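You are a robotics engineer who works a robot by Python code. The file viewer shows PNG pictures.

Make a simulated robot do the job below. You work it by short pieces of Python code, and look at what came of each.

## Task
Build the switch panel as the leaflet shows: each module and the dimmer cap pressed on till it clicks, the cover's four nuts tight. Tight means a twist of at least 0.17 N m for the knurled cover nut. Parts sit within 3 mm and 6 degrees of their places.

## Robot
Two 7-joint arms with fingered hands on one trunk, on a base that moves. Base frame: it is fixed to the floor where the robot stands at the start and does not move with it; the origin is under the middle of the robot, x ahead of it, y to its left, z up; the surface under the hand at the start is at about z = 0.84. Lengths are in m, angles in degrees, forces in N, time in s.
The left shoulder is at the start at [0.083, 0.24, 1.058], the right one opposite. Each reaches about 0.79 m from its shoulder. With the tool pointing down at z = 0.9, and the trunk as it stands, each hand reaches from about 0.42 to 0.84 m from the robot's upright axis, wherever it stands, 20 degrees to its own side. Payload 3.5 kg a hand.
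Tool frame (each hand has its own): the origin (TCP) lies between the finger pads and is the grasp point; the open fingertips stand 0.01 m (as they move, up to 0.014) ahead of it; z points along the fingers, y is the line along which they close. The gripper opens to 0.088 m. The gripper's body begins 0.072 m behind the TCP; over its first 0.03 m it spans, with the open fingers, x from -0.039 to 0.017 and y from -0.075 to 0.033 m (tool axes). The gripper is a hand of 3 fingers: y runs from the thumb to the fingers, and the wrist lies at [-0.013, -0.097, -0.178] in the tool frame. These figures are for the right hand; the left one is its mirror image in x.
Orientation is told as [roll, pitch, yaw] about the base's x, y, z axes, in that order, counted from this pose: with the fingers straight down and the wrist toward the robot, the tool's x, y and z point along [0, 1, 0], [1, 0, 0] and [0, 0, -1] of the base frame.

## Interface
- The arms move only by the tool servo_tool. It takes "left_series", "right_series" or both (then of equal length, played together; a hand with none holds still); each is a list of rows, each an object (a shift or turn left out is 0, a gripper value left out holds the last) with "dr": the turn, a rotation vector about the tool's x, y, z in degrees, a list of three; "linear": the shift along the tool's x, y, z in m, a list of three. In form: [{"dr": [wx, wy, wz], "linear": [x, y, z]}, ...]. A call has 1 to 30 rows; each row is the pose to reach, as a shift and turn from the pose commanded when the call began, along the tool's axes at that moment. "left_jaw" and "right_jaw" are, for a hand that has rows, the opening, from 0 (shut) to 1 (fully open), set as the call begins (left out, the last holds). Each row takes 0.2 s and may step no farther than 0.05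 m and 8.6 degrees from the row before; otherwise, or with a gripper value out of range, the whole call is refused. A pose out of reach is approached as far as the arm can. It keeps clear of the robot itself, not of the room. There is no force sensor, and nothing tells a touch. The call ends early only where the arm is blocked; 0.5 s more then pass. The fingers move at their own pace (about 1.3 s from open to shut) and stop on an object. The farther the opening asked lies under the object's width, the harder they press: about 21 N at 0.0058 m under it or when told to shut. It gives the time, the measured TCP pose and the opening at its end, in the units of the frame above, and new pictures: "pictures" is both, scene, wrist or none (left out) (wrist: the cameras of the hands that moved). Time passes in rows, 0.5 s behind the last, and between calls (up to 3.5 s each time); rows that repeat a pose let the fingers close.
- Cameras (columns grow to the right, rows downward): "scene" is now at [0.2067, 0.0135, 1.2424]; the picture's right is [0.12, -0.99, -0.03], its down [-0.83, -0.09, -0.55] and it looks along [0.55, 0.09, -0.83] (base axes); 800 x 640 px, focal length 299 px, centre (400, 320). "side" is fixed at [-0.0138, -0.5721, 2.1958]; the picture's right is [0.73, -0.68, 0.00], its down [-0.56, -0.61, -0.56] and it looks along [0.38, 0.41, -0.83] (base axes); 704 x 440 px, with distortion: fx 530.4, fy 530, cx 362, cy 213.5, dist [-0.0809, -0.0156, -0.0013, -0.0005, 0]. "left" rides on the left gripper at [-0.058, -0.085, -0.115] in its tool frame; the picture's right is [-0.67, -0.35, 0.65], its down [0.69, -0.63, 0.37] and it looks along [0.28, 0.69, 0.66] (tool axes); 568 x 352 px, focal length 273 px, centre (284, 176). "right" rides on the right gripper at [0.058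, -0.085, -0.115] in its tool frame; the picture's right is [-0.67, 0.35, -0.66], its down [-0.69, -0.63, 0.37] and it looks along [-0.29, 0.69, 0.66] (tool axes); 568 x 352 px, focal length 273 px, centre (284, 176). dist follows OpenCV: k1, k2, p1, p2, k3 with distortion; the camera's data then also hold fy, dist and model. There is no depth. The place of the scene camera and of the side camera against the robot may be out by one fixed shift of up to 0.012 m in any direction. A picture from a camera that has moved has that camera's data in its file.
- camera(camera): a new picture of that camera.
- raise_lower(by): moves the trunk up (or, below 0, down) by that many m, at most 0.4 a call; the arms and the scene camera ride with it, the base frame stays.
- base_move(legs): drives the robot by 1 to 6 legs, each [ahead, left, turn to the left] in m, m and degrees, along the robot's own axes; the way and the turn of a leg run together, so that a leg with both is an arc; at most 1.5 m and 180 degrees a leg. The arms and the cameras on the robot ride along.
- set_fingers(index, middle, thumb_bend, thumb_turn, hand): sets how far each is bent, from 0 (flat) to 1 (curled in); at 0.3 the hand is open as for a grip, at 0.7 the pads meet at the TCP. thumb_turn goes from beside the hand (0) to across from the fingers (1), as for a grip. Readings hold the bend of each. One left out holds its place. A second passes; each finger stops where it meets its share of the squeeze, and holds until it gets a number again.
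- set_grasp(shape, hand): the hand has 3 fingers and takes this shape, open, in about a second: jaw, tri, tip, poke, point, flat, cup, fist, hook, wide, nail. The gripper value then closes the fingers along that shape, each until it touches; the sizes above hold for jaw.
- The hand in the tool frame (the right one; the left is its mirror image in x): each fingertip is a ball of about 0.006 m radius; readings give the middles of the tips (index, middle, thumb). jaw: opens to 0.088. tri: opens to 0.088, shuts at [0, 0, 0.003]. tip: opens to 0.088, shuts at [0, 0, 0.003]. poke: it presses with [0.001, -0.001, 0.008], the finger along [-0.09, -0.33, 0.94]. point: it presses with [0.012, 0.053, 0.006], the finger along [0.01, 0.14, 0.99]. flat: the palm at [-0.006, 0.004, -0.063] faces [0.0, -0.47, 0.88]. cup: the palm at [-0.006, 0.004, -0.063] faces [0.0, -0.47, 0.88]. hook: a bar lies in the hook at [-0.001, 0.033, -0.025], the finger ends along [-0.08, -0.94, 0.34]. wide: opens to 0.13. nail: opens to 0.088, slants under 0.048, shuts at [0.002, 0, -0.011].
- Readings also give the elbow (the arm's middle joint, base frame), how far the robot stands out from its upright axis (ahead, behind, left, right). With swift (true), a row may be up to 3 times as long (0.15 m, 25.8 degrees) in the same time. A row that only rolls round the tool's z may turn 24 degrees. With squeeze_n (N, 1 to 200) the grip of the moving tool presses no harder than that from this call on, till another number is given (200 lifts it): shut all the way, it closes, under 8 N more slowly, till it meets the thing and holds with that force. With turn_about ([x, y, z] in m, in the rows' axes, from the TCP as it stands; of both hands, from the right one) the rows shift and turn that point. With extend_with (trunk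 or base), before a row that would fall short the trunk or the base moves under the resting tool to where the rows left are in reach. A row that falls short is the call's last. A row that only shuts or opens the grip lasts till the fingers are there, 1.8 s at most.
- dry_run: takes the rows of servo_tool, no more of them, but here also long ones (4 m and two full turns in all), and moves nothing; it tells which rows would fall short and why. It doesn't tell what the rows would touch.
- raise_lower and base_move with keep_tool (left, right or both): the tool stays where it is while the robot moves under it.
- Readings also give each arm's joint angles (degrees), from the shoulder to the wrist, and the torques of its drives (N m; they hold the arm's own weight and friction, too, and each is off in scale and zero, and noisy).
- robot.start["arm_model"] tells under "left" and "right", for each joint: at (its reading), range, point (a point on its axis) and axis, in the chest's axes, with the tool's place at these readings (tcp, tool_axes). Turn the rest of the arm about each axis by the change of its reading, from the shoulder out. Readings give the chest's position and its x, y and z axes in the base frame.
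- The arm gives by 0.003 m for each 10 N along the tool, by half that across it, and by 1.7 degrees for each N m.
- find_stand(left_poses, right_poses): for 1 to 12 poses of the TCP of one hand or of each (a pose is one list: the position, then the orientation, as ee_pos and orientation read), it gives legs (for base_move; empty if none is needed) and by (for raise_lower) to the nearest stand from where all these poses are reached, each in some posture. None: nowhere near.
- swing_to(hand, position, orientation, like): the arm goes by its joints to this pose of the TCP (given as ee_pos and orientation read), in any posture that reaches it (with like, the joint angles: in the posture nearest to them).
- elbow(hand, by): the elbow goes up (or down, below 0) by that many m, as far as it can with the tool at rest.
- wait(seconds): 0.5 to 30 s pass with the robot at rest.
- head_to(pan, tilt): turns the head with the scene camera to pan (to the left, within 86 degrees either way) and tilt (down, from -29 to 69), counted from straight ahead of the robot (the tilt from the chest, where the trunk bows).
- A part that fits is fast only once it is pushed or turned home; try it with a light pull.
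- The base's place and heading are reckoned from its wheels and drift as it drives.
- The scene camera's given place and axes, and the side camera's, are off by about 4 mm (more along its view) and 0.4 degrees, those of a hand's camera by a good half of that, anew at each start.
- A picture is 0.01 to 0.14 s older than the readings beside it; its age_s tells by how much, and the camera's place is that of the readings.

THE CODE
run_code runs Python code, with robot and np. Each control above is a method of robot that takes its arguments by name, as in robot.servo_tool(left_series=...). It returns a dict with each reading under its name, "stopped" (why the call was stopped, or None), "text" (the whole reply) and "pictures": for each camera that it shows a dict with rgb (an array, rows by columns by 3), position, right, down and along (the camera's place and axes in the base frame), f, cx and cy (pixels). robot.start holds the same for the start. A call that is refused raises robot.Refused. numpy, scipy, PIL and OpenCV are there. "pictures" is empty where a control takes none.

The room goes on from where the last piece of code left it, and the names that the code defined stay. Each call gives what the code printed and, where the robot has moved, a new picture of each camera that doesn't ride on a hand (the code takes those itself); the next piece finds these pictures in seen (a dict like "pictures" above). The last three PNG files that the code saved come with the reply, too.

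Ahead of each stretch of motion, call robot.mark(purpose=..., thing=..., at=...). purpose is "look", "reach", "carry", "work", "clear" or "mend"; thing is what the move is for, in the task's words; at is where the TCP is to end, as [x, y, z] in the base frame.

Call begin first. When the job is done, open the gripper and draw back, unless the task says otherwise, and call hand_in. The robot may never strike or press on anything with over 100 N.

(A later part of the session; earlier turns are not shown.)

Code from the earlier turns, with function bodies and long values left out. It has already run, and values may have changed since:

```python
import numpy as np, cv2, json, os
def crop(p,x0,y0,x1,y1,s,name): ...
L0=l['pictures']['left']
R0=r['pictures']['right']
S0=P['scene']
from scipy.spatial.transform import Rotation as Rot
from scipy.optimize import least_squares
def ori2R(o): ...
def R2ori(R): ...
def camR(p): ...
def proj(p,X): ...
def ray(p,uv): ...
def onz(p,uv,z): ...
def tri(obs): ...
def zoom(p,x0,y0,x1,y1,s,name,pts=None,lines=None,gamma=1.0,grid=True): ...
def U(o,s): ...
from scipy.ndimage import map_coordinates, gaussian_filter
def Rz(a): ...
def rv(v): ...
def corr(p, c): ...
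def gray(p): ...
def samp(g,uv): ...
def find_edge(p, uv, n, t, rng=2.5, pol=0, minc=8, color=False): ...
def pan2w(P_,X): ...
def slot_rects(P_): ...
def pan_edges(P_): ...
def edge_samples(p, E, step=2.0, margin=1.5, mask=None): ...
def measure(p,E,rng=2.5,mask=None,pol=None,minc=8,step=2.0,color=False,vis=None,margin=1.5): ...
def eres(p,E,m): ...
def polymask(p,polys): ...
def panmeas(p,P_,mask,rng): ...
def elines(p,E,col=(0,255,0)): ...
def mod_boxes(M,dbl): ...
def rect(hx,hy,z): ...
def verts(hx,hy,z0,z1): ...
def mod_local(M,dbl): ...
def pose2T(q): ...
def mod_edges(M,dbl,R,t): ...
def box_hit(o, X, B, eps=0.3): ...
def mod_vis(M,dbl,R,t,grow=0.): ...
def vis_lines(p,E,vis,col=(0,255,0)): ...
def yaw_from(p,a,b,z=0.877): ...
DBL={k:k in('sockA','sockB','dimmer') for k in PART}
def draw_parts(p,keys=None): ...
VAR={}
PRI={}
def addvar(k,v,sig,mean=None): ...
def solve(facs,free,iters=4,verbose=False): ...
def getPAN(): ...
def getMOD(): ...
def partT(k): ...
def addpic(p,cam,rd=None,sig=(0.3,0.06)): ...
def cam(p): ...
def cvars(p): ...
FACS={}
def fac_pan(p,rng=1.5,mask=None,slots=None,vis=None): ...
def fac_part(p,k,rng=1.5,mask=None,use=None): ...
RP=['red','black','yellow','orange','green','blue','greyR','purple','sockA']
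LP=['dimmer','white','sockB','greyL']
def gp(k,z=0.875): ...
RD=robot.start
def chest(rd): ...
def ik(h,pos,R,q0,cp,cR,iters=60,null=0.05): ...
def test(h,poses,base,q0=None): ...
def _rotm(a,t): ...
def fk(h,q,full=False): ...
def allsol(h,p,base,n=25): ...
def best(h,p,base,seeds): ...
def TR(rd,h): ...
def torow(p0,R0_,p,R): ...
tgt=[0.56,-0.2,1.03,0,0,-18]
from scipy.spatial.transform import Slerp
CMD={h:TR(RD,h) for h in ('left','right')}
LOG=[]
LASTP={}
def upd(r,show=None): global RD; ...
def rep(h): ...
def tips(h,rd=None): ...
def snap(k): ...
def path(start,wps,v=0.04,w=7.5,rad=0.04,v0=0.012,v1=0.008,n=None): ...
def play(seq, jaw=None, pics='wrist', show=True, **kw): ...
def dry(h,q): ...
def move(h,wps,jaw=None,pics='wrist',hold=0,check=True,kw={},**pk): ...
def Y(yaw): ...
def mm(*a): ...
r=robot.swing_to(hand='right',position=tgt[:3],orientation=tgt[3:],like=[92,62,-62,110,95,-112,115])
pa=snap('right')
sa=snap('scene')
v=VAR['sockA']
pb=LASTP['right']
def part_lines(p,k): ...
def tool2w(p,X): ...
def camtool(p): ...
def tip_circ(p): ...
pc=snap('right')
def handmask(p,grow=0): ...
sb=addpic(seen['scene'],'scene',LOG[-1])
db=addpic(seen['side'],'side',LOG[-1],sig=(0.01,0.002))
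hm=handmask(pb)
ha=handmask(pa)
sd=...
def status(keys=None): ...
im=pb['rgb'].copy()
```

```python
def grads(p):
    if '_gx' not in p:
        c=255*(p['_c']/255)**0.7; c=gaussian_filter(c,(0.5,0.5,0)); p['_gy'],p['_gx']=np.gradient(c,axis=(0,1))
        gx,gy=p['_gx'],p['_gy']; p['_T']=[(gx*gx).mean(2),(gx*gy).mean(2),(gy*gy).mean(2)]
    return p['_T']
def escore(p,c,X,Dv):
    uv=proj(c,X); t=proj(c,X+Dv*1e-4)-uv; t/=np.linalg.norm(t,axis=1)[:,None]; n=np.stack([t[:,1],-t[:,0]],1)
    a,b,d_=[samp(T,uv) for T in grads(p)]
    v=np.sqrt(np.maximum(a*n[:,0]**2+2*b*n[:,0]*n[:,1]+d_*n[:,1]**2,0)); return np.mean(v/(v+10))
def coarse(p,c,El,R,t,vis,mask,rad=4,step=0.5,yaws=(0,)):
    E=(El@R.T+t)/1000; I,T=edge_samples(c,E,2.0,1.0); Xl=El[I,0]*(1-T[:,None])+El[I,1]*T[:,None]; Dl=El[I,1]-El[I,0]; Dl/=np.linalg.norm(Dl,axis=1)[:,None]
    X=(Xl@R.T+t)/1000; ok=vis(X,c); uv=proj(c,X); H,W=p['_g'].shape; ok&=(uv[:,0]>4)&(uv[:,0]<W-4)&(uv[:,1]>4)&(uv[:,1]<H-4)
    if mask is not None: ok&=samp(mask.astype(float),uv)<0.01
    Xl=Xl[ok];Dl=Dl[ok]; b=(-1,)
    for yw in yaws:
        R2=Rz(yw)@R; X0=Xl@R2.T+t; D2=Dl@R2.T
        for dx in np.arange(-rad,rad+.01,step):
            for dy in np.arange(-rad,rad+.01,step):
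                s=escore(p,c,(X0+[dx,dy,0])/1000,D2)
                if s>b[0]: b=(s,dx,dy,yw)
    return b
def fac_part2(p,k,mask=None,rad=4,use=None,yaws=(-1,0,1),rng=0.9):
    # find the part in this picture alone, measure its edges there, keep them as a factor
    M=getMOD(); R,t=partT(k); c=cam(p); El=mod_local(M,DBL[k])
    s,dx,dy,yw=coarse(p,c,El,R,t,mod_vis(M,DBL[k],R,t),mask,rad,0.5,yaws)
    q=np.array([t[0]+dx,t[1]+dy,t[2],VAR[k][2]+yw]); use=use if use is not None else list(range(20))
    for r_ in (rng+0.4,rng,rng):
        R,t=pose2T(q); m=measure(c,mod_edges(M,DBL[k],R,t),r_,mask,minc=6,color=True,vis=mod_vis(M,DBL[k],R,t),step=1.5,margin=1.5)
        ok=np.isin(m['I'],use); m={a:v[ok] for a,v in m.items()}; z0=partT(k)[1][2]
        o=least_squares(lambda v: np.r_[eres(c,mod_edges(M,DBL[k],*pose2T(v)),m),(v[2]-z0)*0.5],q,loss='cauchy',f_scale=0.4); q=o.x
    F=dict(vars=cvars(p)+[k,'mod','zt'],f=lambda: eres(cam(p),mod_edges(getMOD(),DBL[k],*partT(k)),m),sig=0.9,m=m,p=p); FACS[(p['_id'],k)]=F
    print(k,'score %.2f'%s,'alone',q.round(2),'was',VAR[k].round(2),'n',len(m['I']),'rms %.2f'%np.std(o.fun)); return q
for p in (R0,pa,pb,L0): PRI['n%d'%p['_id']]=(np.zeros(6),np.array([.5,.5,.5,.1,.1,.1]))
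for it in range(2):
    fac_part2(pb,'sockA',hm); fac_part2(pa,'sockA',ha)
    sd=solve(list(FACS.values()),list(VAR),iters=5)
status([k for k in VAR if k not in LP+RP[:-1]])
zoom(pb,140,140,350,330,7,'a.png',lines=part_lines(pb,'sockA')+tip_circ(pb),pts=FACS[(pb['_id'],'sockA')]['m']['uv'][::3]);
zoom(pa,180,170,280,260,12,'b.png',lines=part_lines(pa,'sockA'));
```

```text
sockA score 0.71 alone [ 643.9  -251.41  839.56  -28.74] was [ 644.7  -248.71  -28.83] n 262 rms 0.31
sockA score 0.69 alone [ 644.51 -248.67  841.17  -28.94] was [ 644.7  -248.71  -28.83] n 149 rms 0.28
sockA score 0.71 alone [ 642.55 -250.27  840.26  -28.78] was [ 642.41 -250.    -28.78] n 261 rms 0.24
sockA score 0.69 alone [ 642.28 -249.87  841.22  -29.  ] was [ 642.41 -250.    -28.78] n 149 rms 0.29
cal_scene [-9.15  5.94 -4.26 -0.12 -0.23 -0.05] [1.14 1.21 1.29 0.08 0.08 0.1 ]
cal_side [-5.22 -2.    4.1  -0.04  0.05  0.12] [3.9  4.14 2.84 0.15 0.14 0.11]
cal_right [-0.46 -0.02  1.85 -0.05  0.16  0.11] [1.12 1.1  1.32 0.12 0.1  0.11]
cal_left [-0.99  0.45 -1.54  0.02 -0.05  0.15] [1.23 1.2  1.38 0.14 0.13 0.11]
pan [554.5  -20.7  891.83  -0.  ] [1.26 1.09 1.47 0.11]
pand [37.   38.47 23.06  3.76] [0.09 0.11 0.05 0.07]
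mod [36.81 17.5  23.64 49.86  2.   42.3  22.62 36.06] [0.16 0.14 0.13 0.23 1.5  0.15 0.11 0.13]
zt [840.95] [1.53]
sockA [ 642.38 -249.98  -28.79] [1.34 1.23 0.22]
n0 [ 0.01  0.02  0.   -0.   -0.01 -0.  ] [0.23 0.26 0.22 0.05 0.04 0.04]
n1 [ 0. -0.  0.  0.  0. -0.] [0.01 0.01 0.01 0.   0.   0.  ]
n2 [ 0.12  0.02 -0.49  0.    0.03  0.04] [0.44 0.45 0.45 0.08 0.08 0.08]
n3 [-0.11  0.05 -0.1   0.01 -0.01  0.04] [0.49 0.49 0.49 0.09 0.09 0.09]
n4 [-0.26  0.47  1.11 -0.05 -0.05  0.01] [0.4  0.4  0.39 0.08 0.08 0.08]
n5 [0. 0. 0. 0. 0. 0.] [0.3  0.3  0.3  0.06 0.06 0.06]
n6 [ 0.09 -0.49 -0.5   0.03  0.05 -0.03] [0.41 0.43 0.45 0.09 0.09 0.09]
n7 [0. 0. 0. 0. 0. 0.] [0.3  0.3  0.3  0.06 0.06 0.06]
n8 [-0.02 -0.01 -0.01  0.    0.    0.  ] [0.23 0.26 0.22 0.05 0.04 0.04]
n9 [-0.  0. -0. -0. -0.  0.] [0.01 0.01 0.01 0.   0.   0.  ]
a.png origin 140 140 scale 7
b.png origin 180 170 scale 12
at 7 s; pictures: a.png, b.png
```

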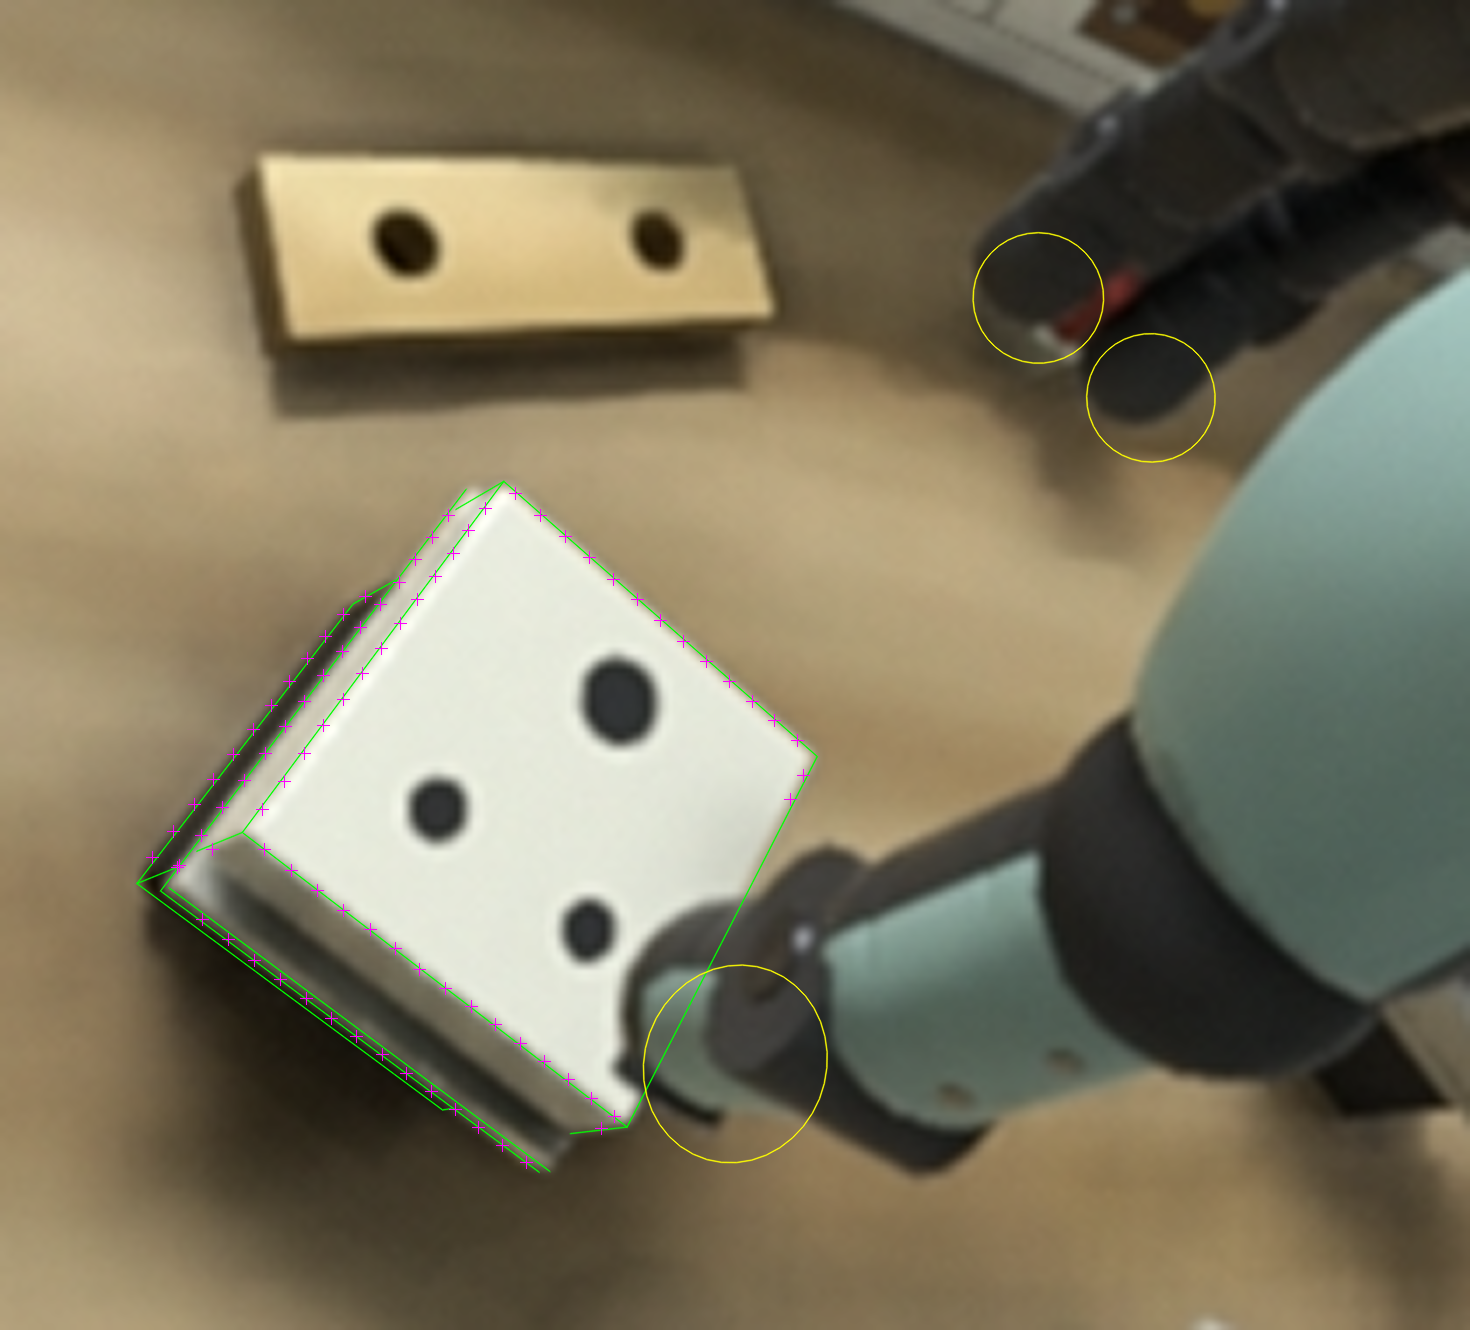

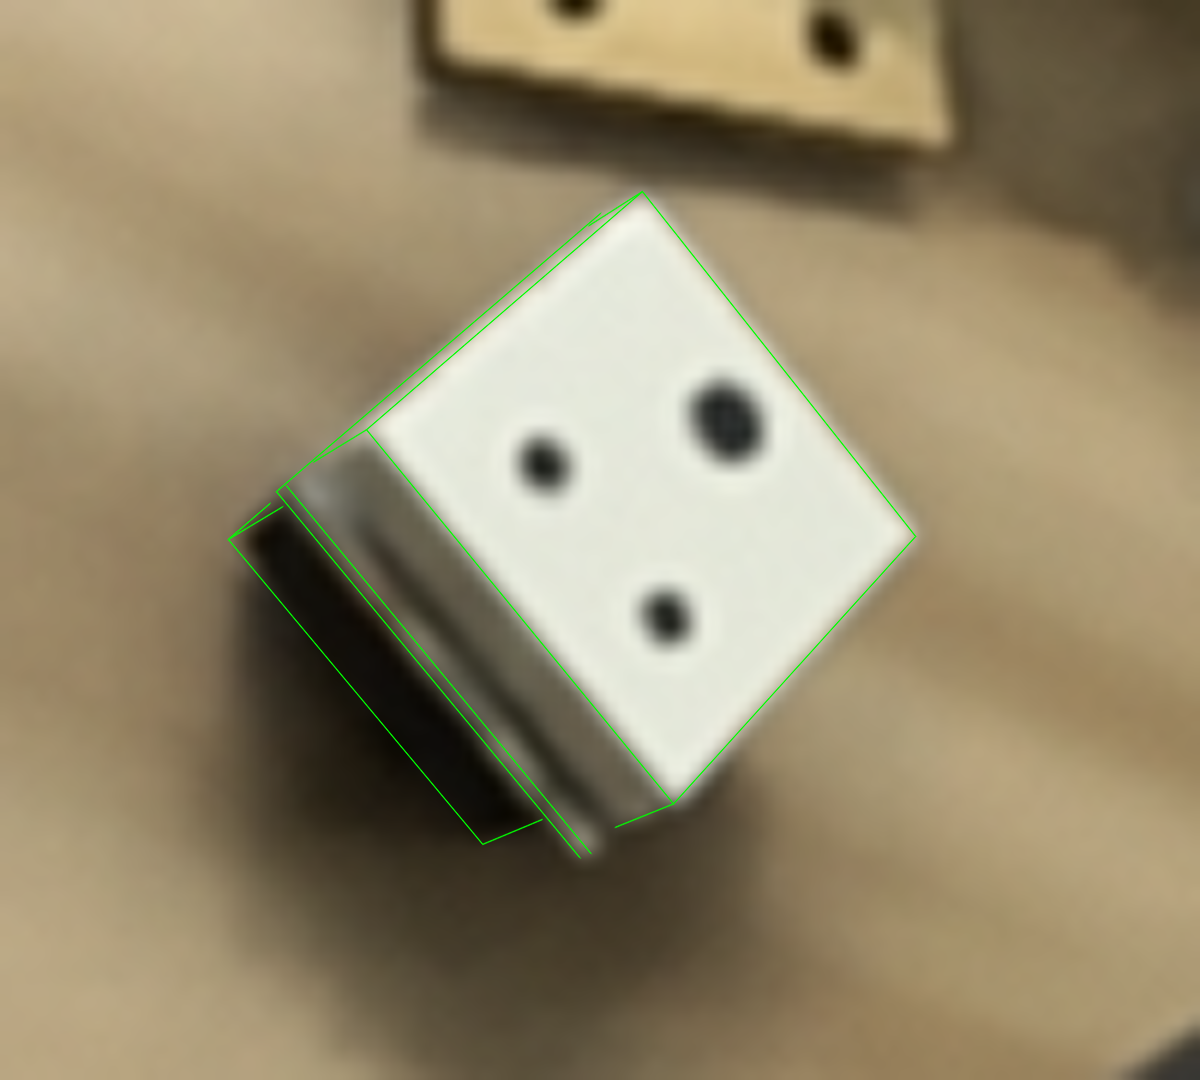

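```python
def orth(R): u,_,vt=np.linalg.svd(R); return u@vt
MP={'right':np.array([60.1,-85.0,-114.3])/1000,'left':np.array([-60.1,-85.0,-114.3])/1000}
_r=np.array([[-0.6692,0.3493,-0.6557],[-0.686,-0.6296,0.3648],[-0.2855,0.6939,0.6612]]).T
MR={'right':orth(_r),'left':orth(np.diag([-1,1,1])@_r@np.diag([-1,1,1]))}
def fuse(p,cmd=None,wc=1.0):
    h=p['_cam']
    if '_raw' not in p: p['_raw']=(np.array(p['position']),orth(camR(p)))
    p['_cmd']=cmd
    cp_,cR_=p['_raw']; R1=cR_@MR[h].T; t2,R2=TR(p['_rd'],h); Rs=[R1,R2]; w=[1,1]
    if cmd is not None: Rs.append(cmd[1]); w.append(wc)
    R=Rot.from_matrix(Rs).mean(weights=w).as_matrix()
    ts=[cp_-R@MP[h],t2]+([cmd[0]] if cmd is not None else []); t=np.average(ts,0,weights=w)
    p['_T_']=(t,R); p['position']=t+R@MP[h]; p['right'],p['down'],p['along']=(R@MR[h]).T
def camtool(p):
    h=p['_cam']; q=dict(p); q['position']=MP[h]; q['right'],q['down'],q['along']=MR[h].T
    return corr(q,VAR['cal_'+h])
fuse(R0); fuse(L0); fuse(pa,(np.array(tgt[:3]),ori2R(tgt[3:]))); fuse(pb,CMD['right'])
def find_tip(p,k,rad=7):
    c=camtool(p); X=tips(p['_cam'],p['_rd'])[k]/1000; u=proj(c,X)[0]; dist=np.linalg.norm(X-c['position']); sg=1 if p['_cam']=='right' else -1
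    th=np.radians(np.linspace(50,190,29)); D=np.stack([sg*np.cos(th),np.sin(th)],1); b=(-1e9,); g=255*(gray(p)/255)**0.6
    for r_ in (4.6,4.8,5.0,5.2):
        rp=r_/1000/dist*p['f']
        du=np.stack(np.meshgrid(np.arange(-rad,rad+.1,.25),np.arange(-rad,rad+.1,.25)),-1).reshape(-1,2)
        C=(u+du)[:,None,:]; e=samp(g,C+D*(rp+0.7))-samp(g,C+D*(rp-0.7)); s=(e/(np.abs(e)+15)).mean(1); i=s.argmax()
        if s[i]>b[0]: b=(s[i],u+du[i],r_,du[i])
    return b
def fac_tips(p,ks=(0,1),th=0.5):
    for k in ks:
        s,u,r_,du=find_tip(p,k); X=tips(p['_cam'],p['_rd'])[k]/1000; print('tip',p['_id'],k,round(s,2),r_,du)
        if s>th: FACS[(p['_id'],'tip%d'%k)]=dict(vars=['cal_'+p['_cam']],f=lambda p=p,X=X,u=u: proj(camtool(p),X)[0]-u,sig=1.3,c=5.,p=p)
for p in (R0,pa,pb,L0): fac_tips(p)
sd=solve(list(FACS.values()),list(VAR),iters=6)
status([k for k in VAR if k not in LP+RP[:-1]])
zoom(pb,220,140,350,330,7,'a.png',lines=part_lines(pb,'sockA')+tip_circ(pb));
```

```text
tip 2 0 0.78 5.2 [-0.25 -5.75]
tip 2 1 0.79 4.6 [-0.25 -3.25]
tip 4 0 0.6 5.2 [ 0.25 -6.25]
tip 4 1 0.68 5.2 [ 0.5  -4.75]
tip 6 0 0.57 4.8 [ 1.25 -5.25]
tip 6 1 0.64 5.2 [ 0.5 -5.5]
tip 3 0 0.86 5.2 [-0.75 -1.5 ]
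tip 3 1 0.86 5.2 [ 0.75 -1.  ]
cal_scene [-8.64  8.36 -5.08 -0.13 -0.22 -0.  ] [0.91 0.8  0.95 0.08 0.07 0.09]
cal_side [-5.88  0.3   2.48 -0.04  0.04  0.18] [3.89 4.05 2.46 0.15 0.14 0.1 ]
cal_right [-0.7   3.07  1.76 -0.05  0.17  0.16] [0.45 0.47 1.17 0.11 0.1  0.1 ]
cal_left [-0.84  1.15 -2.68  0.02  0.05  0.2 ] [0.69 0.67 1.18 0.13 0.12 0.1 ]
pan [552.31 -21.72 890.78  -0.05] [0.92 0.65 1.13 0.1 ]
pand [37.03 38.49 23.07  3.76] [0.08 0.11 0.05 0.07]
mod [36.86 17.53 23.68 49.96  2.   42.38 22.65 36.1 ] [0.16 0.14 0.12 0.23 1.5  0.14 0.11 0.12]
zt [839.74] [1.19]
sockA [ 640.13 -251.28  -28.8 ] [0.94 0.93 0.21]
n0 [ 0.01  0.02 -0.   -0.   -0.01 -0.  ] [0.23 0.26 0.22 0.05 0.04 0.04]
n1 [ 0. -0.  0.  0.  0. -0.] [0.01 0.01 0.01 0.   0.   0.  ]
n2 [ 0.06 -0.34 -0.51  0.09  0.02  0.06] [0.43 0.44 0.44 0.08 0.08 0.08]
n3 [ 0.14  0.03 -0.15  0.02  0.04  0.05] [0.48 0.47 0.49 0.09 0.09 0.09]
n4 [-0.02  0.37  1.   -0.03 -0.01  0.  ] [0.39 0.4  0.39 0.08 0.08 0.08]
n5 [0. 0. 0. 0. 0. 0.] [0.3  0.3  0.3  0.06 0.06 0.06]
n6 [-0.07 -0.32 -0.38  0.01  0.04 -0.03] [0.4  0.43 0.44 0.09 0.09 0.09]
n7 [0. 0. 0. 0. 0. 0.] [0.3  0.3  0.3  0.06 0.06 0.06]
n8 [-0.02 -0.01 -0.01  0.    0.    0.  ] [0.23 0.26 0.22 0.05 0.04 0.04]
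n9 [-0.  0. -0. -0. -0.  0.] [0.01 0.01 0.01 0.   0.   0.  ]
a.png origin 220 140 scale 7
at 7 s; pictures: a.png
```

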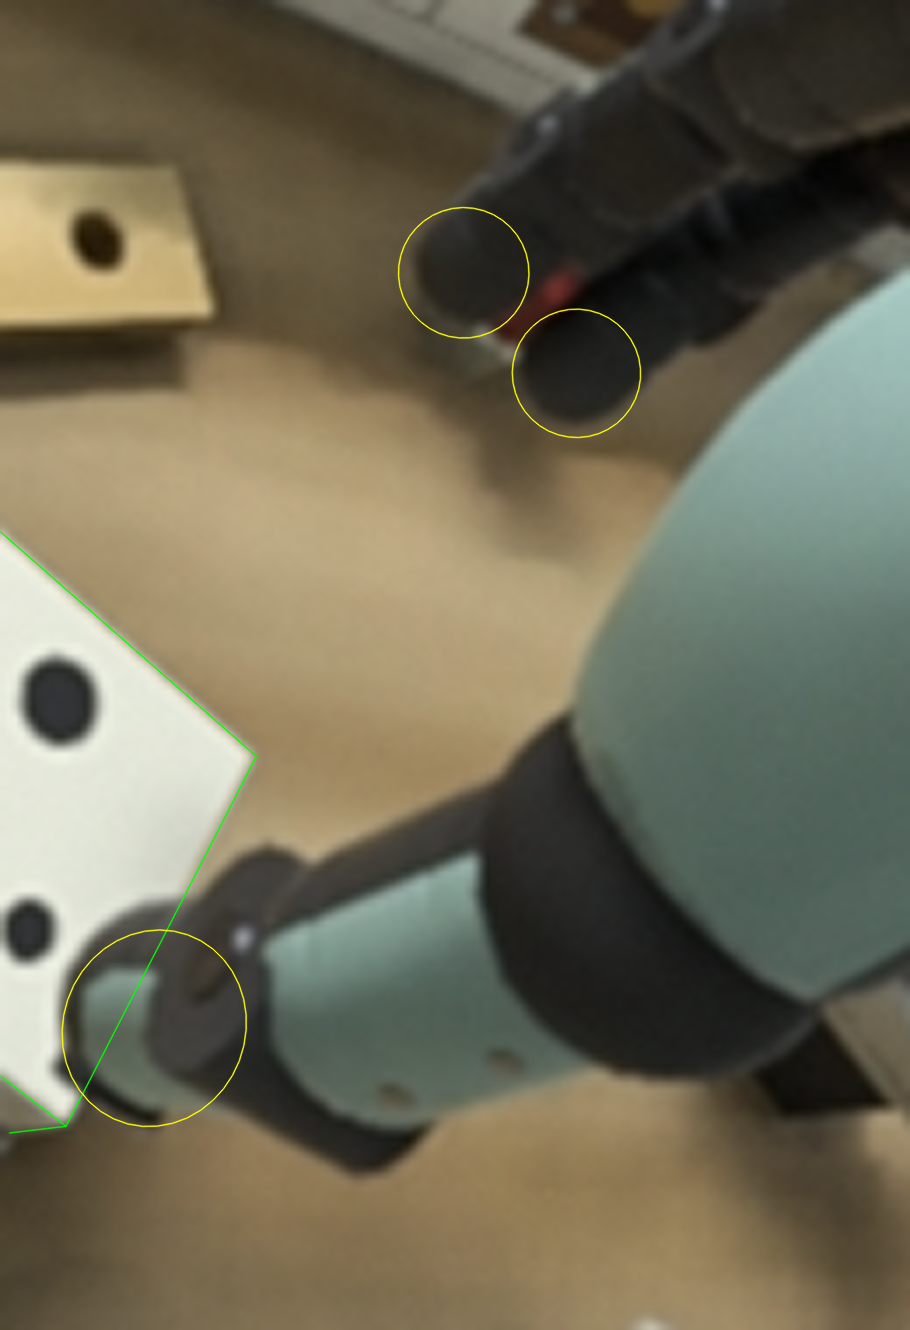

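```python
def post(h,free=True):
    p=LASTP[h]; fuse(p,CMD[h] if free else None); PRI['n%d'%p['_id']]=(np.zeros(6),np.array([.5,.5,.5,.1,.1,.1])); return p
OFF={'right':np.array([-1.5,-0.6]),'left':np.array([1.5,-0.6])}
def grasp_pose(k,h,zg=35.3,yaw=None):
    v=VAR[k]; R=Y(v[2] if yaw is None else yaw); c=np.array([v[0],v[1],VAR['zt'][0]+zg]); return (c-R@np.r_[OFF[h],0])/1000,R
g=grasp_pose('sockA','right')
robot.mark(purpose='reach',thing='right socket module',at=list(g[0]))
move('right',[(g[0]+[0,0,0.025],g[1]),g],v=0.02,v1=0.005)
p=post('right'); print(tips('right'))
zoom(p,170,120,380,330,6,'a.png',lines=part_lines(p,'sockA')+tip_circ(p));
```

```text
t8.4 right [ 641.9 -249.7  885.5] [  0.2   1.  -28.7] err [ 0.5  0.6 10.5] [0.7 0.8 0.1] w 60.7 q [  86   61  -65   93   85 -100  112]
[[  5.   35.5   4.2]
 [ -8.8  36.4   3. ]
 [ -0.3 -37.3   2.9]]
a.png origin 170 120 scale 6
at 8 s; pictures: scene, side, a.png
```

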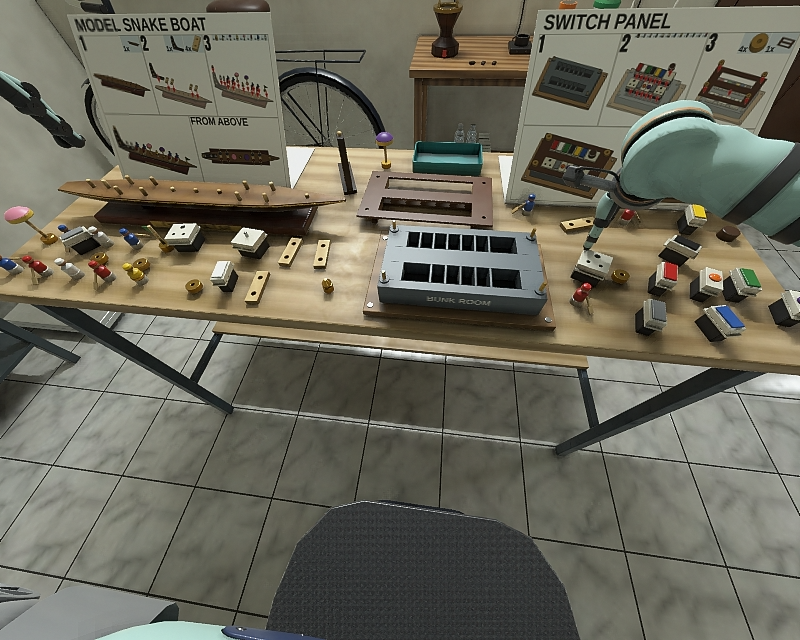

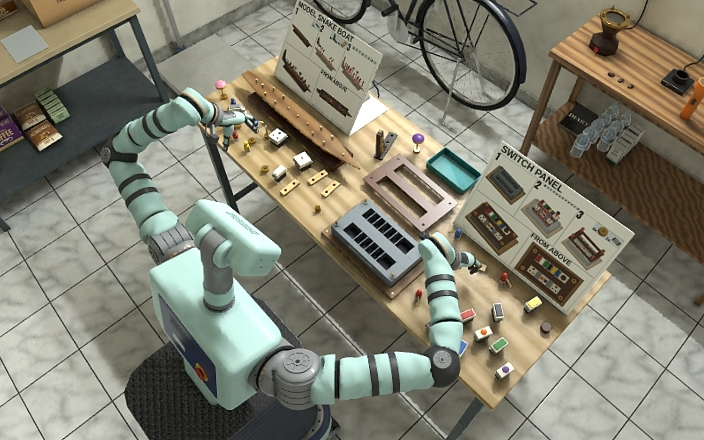

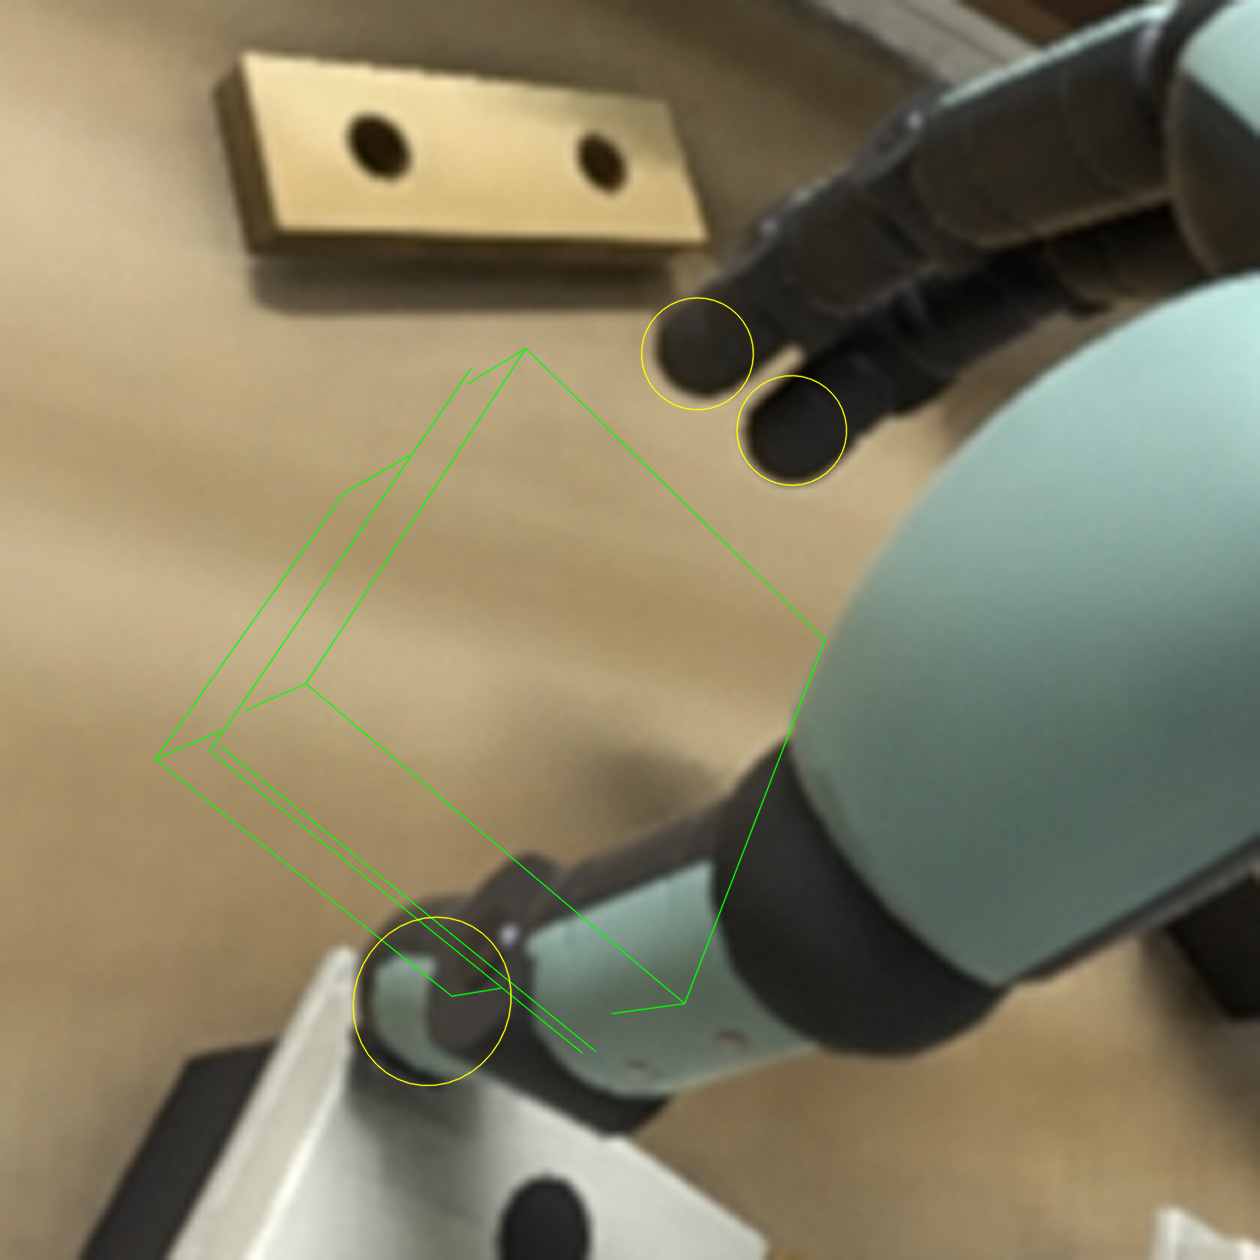

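```python
st=pb['_cmd']; print(st[0],R2ori(st[1]),g[0],R2ori(g[1]))
q=path(st,[(g[0]+[0,0,0.025],g[1]),g],v=0.02,v1=0.005)
for a in q: print(a[0],torow(*st,*a))
print(RD['text'])
print(LOG[1])
zoom(seen['scene'],540,160,680,320,9,'a.png');
zoom(p,0,0,568,352,2.5,'b.png');
zoom(seen['side'],410,220,510,320,10,'c.png');
```

```text
[ 0.6454 -0.2514  0.935 ] [  0.       0.     -28.5789] [ 0.6414 -0.2503  0.875 ] [  0.       0.     -28.8024]
[ 0.6441 -0.251   0.9236] {'linear': [-0.0003106613560337966, -0.0013198638995616254, 0.011394064964753814], 'dr': [0.0, 0.0, 0.07283734560492697]}
[ 0.6424 -0.2505  0.9075] {'linear': [-0.0007190830949647301, -0.0030550688052933023, 0.02750267063692491], 'dr': [0.0, 0.0, 0.17868815898269785]}
[ 0.6414 -0.2503  0.8918] {'linear': [-0.0009400553250079272, -0.003993882930626348, 0.04319578696581183], 'dr': [0.0, 0.0, 0.22348638708745958]}
[ 0.6414 -0.2503  0.8807] {'linear': [-0.0009532003602143287, -0.004049730422084252, 0.05433624497886114], 'dr': [0.0, 0.0, 0.22348638708745958]}
[ 0.6414 -0.2503  0.875 ] {'linear': [-0.0009532003602143287, -0.004049730422084252, 0.0599603406338306], 'dr': [0.0, 0.0, 0.22348638708745958]}
t: 8.4
left_ee_pos: [0.3957, 0.3672, 1.1134]
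left_orientation: [-0.1, 0.1, 0.0]
left_width: 0.0875
left_shape: jaw
left_bend: [0.3, 0.3, 0.3, 0.97]
left_fingertips: [[-0.0059, 0.049, 0.0023], [0.0087, 0.05, 0.0026], [-0.0004, -0.0499, 0.0017]]
left_joint angles: [4.3, 100.4, 55.1, 119.0, 137.2, -114.9, 76.3]
left_joint torques: [2.96, 8.86, 3.58, -2.7, -0.26, 0.19, 0.09]
left_elbow: [0.1182, 0.5299, 1.1298]
right_ee_pos: [0.6419, -0.2497, 0.8855]
right_orientation: [0.2, 1.0, -28.7]
right_width: 0.0607
right_shape: jaw
right_bend: [0.43, 0.43, 0.42, 0.99]
right_fingertips: [[0.005, 0.0355, 0.0042], [-0.0088, 0.0364, 0.003], [-0.0003, -0.0373, 0.0029]]
right_joint angles: [86.2, 61.4, -65.0, 93.0, 84.6, -100.5, 111.8]
right_joint torques: [0.52, 0.08, -2.78, 0.6, 1.59, 0.0, -0.22]
right_elbow: [0.3463, -0.4177, 1.0622]
right joints allow a turn about the tool's z of: [50.0, -130.0]
trunk travel left (down, up): [-0.15, 0.305]
robot x, y, heading: [0.0015, -0.0018, -0.1]
stands out: [0.694, 0.235, 0.602, 0.482]
chest position: [0.0445, 0.0012, 1.0658]
chest axes: [[0.9696, -0.0004, -0.2445], [0.0, 1.0, -0.0018], [0.2445, 0.0018, 0.9696]]
head pan, tilt: [7.2, 42.3]
{'stopped': None, 't': 7.0, 'left_ee_pos': [0.3978, 0.3668, 1.1141], 'left_orientation': [-0.1, 0.1, 0.0], 'left_width': 0.0875, 'left_shape': 'jaw', 'left_bend': [0.3, 0.3, 0.3, 0.97], 'left_fingertips': [[-0.0059, 0.049, 0.0023], [0.0087, 0.05, 0.0026], [-0.0004, -0.0499, 0.0017]], 'left_joint angles': [4.4, 100.2, 55.6, 119.1, 137.7, -115.6, 76.6], 'left_joint torques': [2.8, 8.72, 3.5, -2.47, -0.27, 0.18, 0.1], 'left_elbow': [0.1202, 0.5308, 1.1318], 'right_ee_pos': [0.6456, -0.2522, 0.9347], 'right_orientation': [-0.2, 0.1, -28.6], 'right_width': 0.062, 'right_shape': 'jaw', 'right_bend': [0.43, 0.43, 0.41, 0.99], 'right_fingertips': [[0.005, 0.0355,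 0.0042], [-0.0095, 0.0355, 0.0029], [-0.0003, -0.0373, 0.0029]], 'right_joint angles': [91.7, 62.9, -64.1, 92.6, 90.5, -105.7, 111.5], 'right_joint torques': [12.57, 4.94, 5.36, -0.01, -0.45, -0.15, 0.12], 'right_elbow': [0.3509, -0.4173, 1.0872], "right joints allow a turn about the tool's z of": [80.0, -130.0], 'trunk travel left (down, up)': [-0.15, 0.305], 'robot x, y, heading': [0.0015, -0.0018, -0.1], 'stands out': [0.698, 0.234, 0.601, 0.483], 'chest position': [0.0467, 0.0001, 1.0647], 'chest axes': [[0.9688, -0.0002, -0.2477], [0.0, 1.0, -0.0006], [0.2477, 0.0006, 0.9688]], 'head pan, tilt': [7.2, 42.3]}
a.png origin 540 160 scale 9
b.png origin 0 0 scale 2.5
c.png origin 410 220 scale 10
at 8 s; pictures: a.png, b.png, c.png
```

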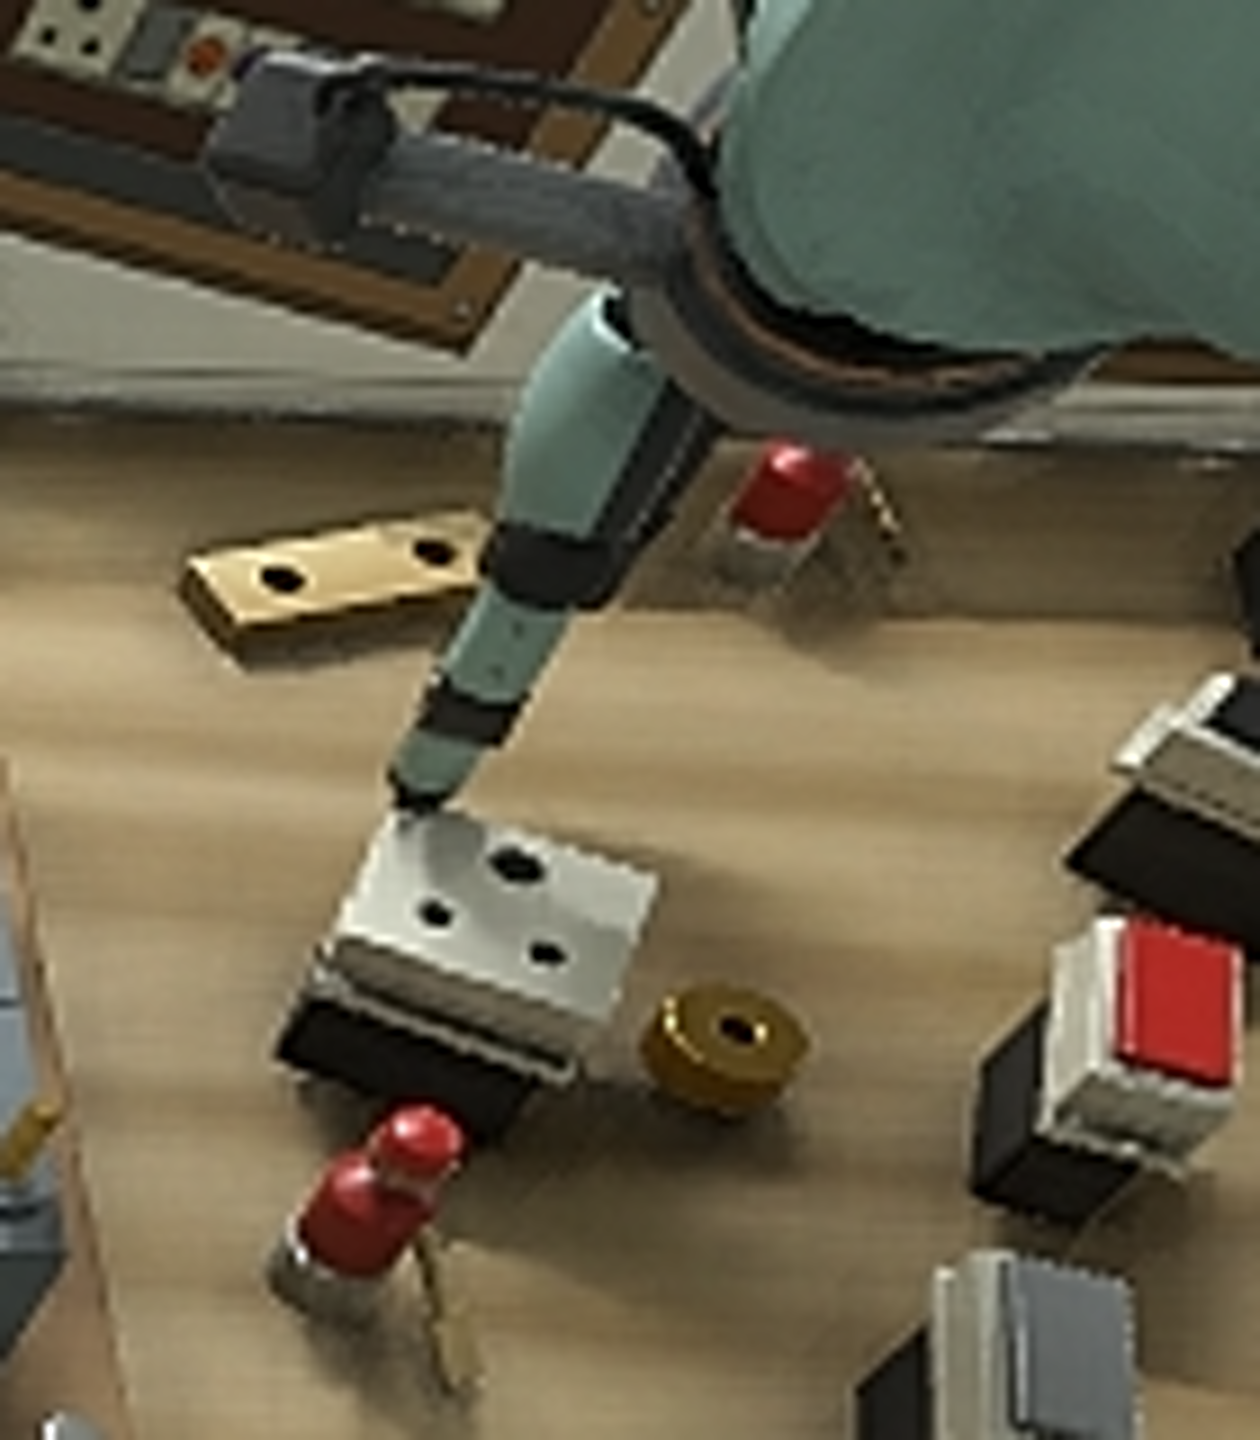

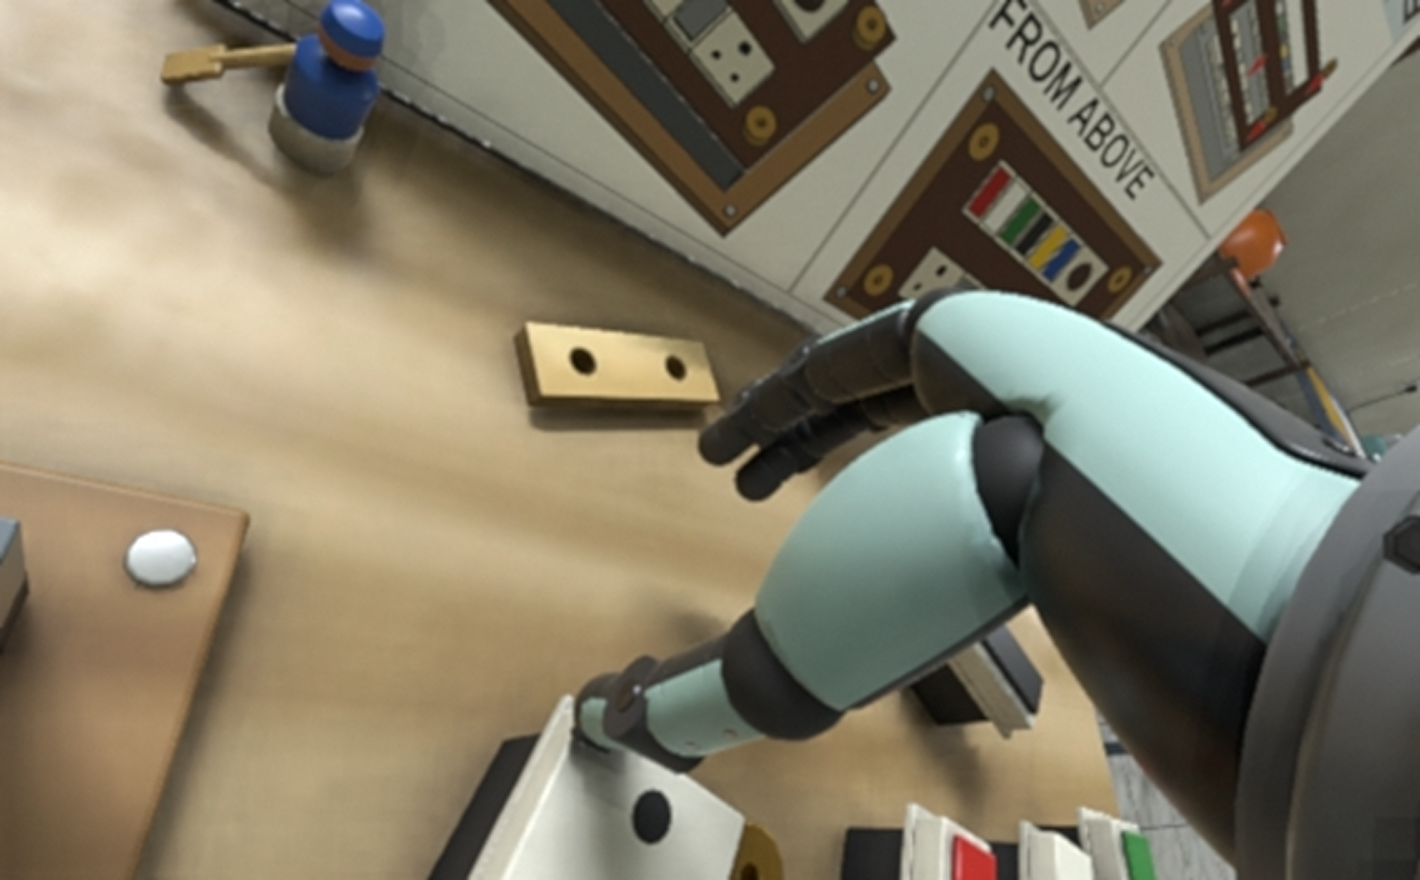

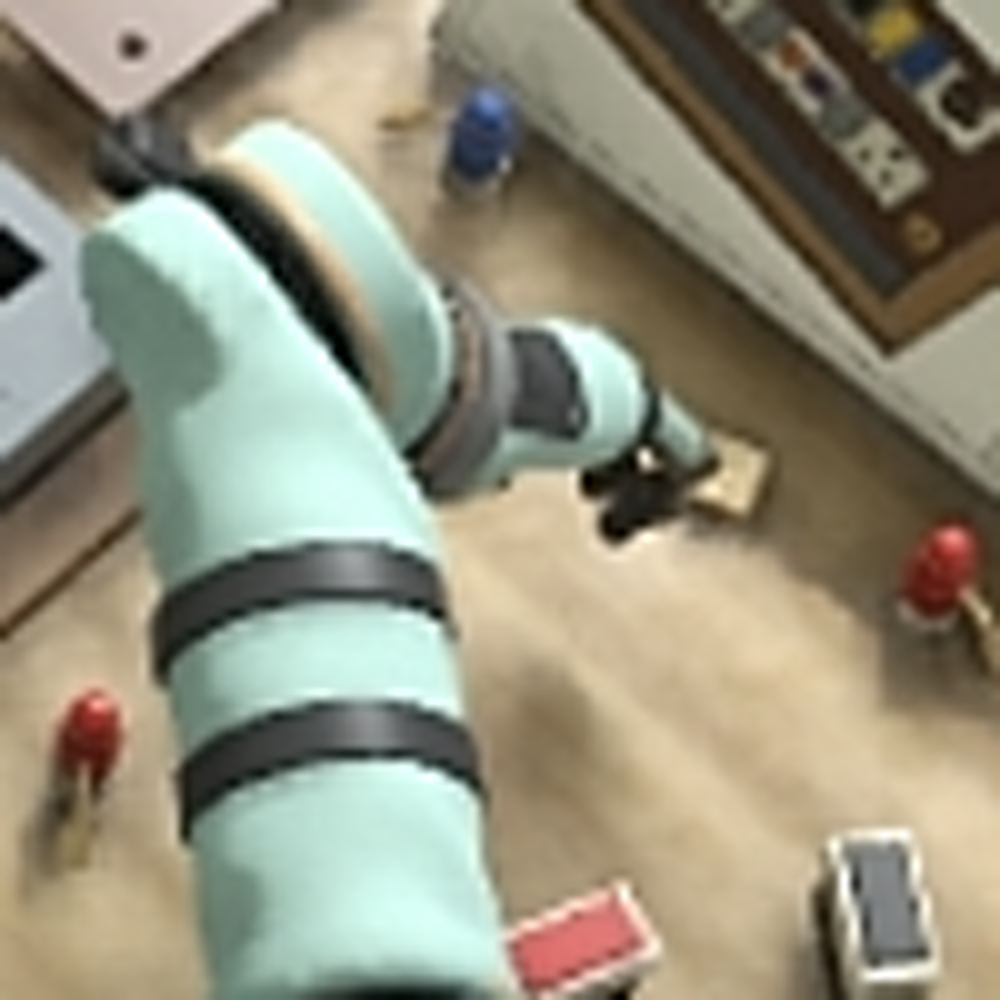

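```python
fuse(p,None)
sc=addpic(seen['scene'],'scene',LOG[-1]); s=U((540,160),9); c=cam(sc)
hs=[onz(c,s(*q),0.876) for q in ((515,863),(435,913),(546,952))]; print(np.array(hs))
s0=U((540,180),6); c0=cam(S0); h0=[onz(c0,s0(*q),0.876) for q in ((330,324),(275,353),(343,377))]; print(np.array(h0))
dv=(np.mean(hs,0)-np.mean(h0,0))*1000; print(dv)
addvar('sockA2',VAR['sockA']+[dv[0],dv[1],0],[20,20,15]); DBL['sockA2']=True
fac_pan(sc,1.2); fac_part2(sc,'sockA2',None,rad=2,yaws=(-4,-2,0,2,4))
sd=solve(list(FACS.values()),['sockA2','n%d'%sc['_id']]); status(['sockA2','n%d'%sc['_id']])
zoom(sc,560,230,640,310,12,'a.png',lines=part_lines(sc,'sockA2'));
zoom(p,150,250,330,352,7,'b.png',lines=part_lines(p,'sockA2'));
```

```text
[[ 0.5932 -0.2473  0.876 ]
 [ 0.5788 -0.2303  0.876 ]
 [ 0.5707 -0.2476  0.876 ]]
[[ 0.6508 -0.2568  0.876 ]
 [ 0.6367 -0.2386  0.876 ]
 [ 0.6281 -0.2554  0.876 ]]
[-57.6566   8.5496   0.    ]
sockA2 score 0.73 alone [ 582.97 -242.99  839.14  -25.25] was [ 582.47 -242.73  -28.8 ] n 117 rms 0.29
sockA2 [ 582.4  -242.57  -25.44] [0.38 0.32 0.9 ]
n11 [-0.01 -0.    0.02  0.    0.   -0.  ] [0.26 0.25 0.27 0.03 0.03 0.05]
a.png origin 560 230 scale 12
b.png origin 150 250 scale 7
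at 8 s; pictures: a.png, b.png
```

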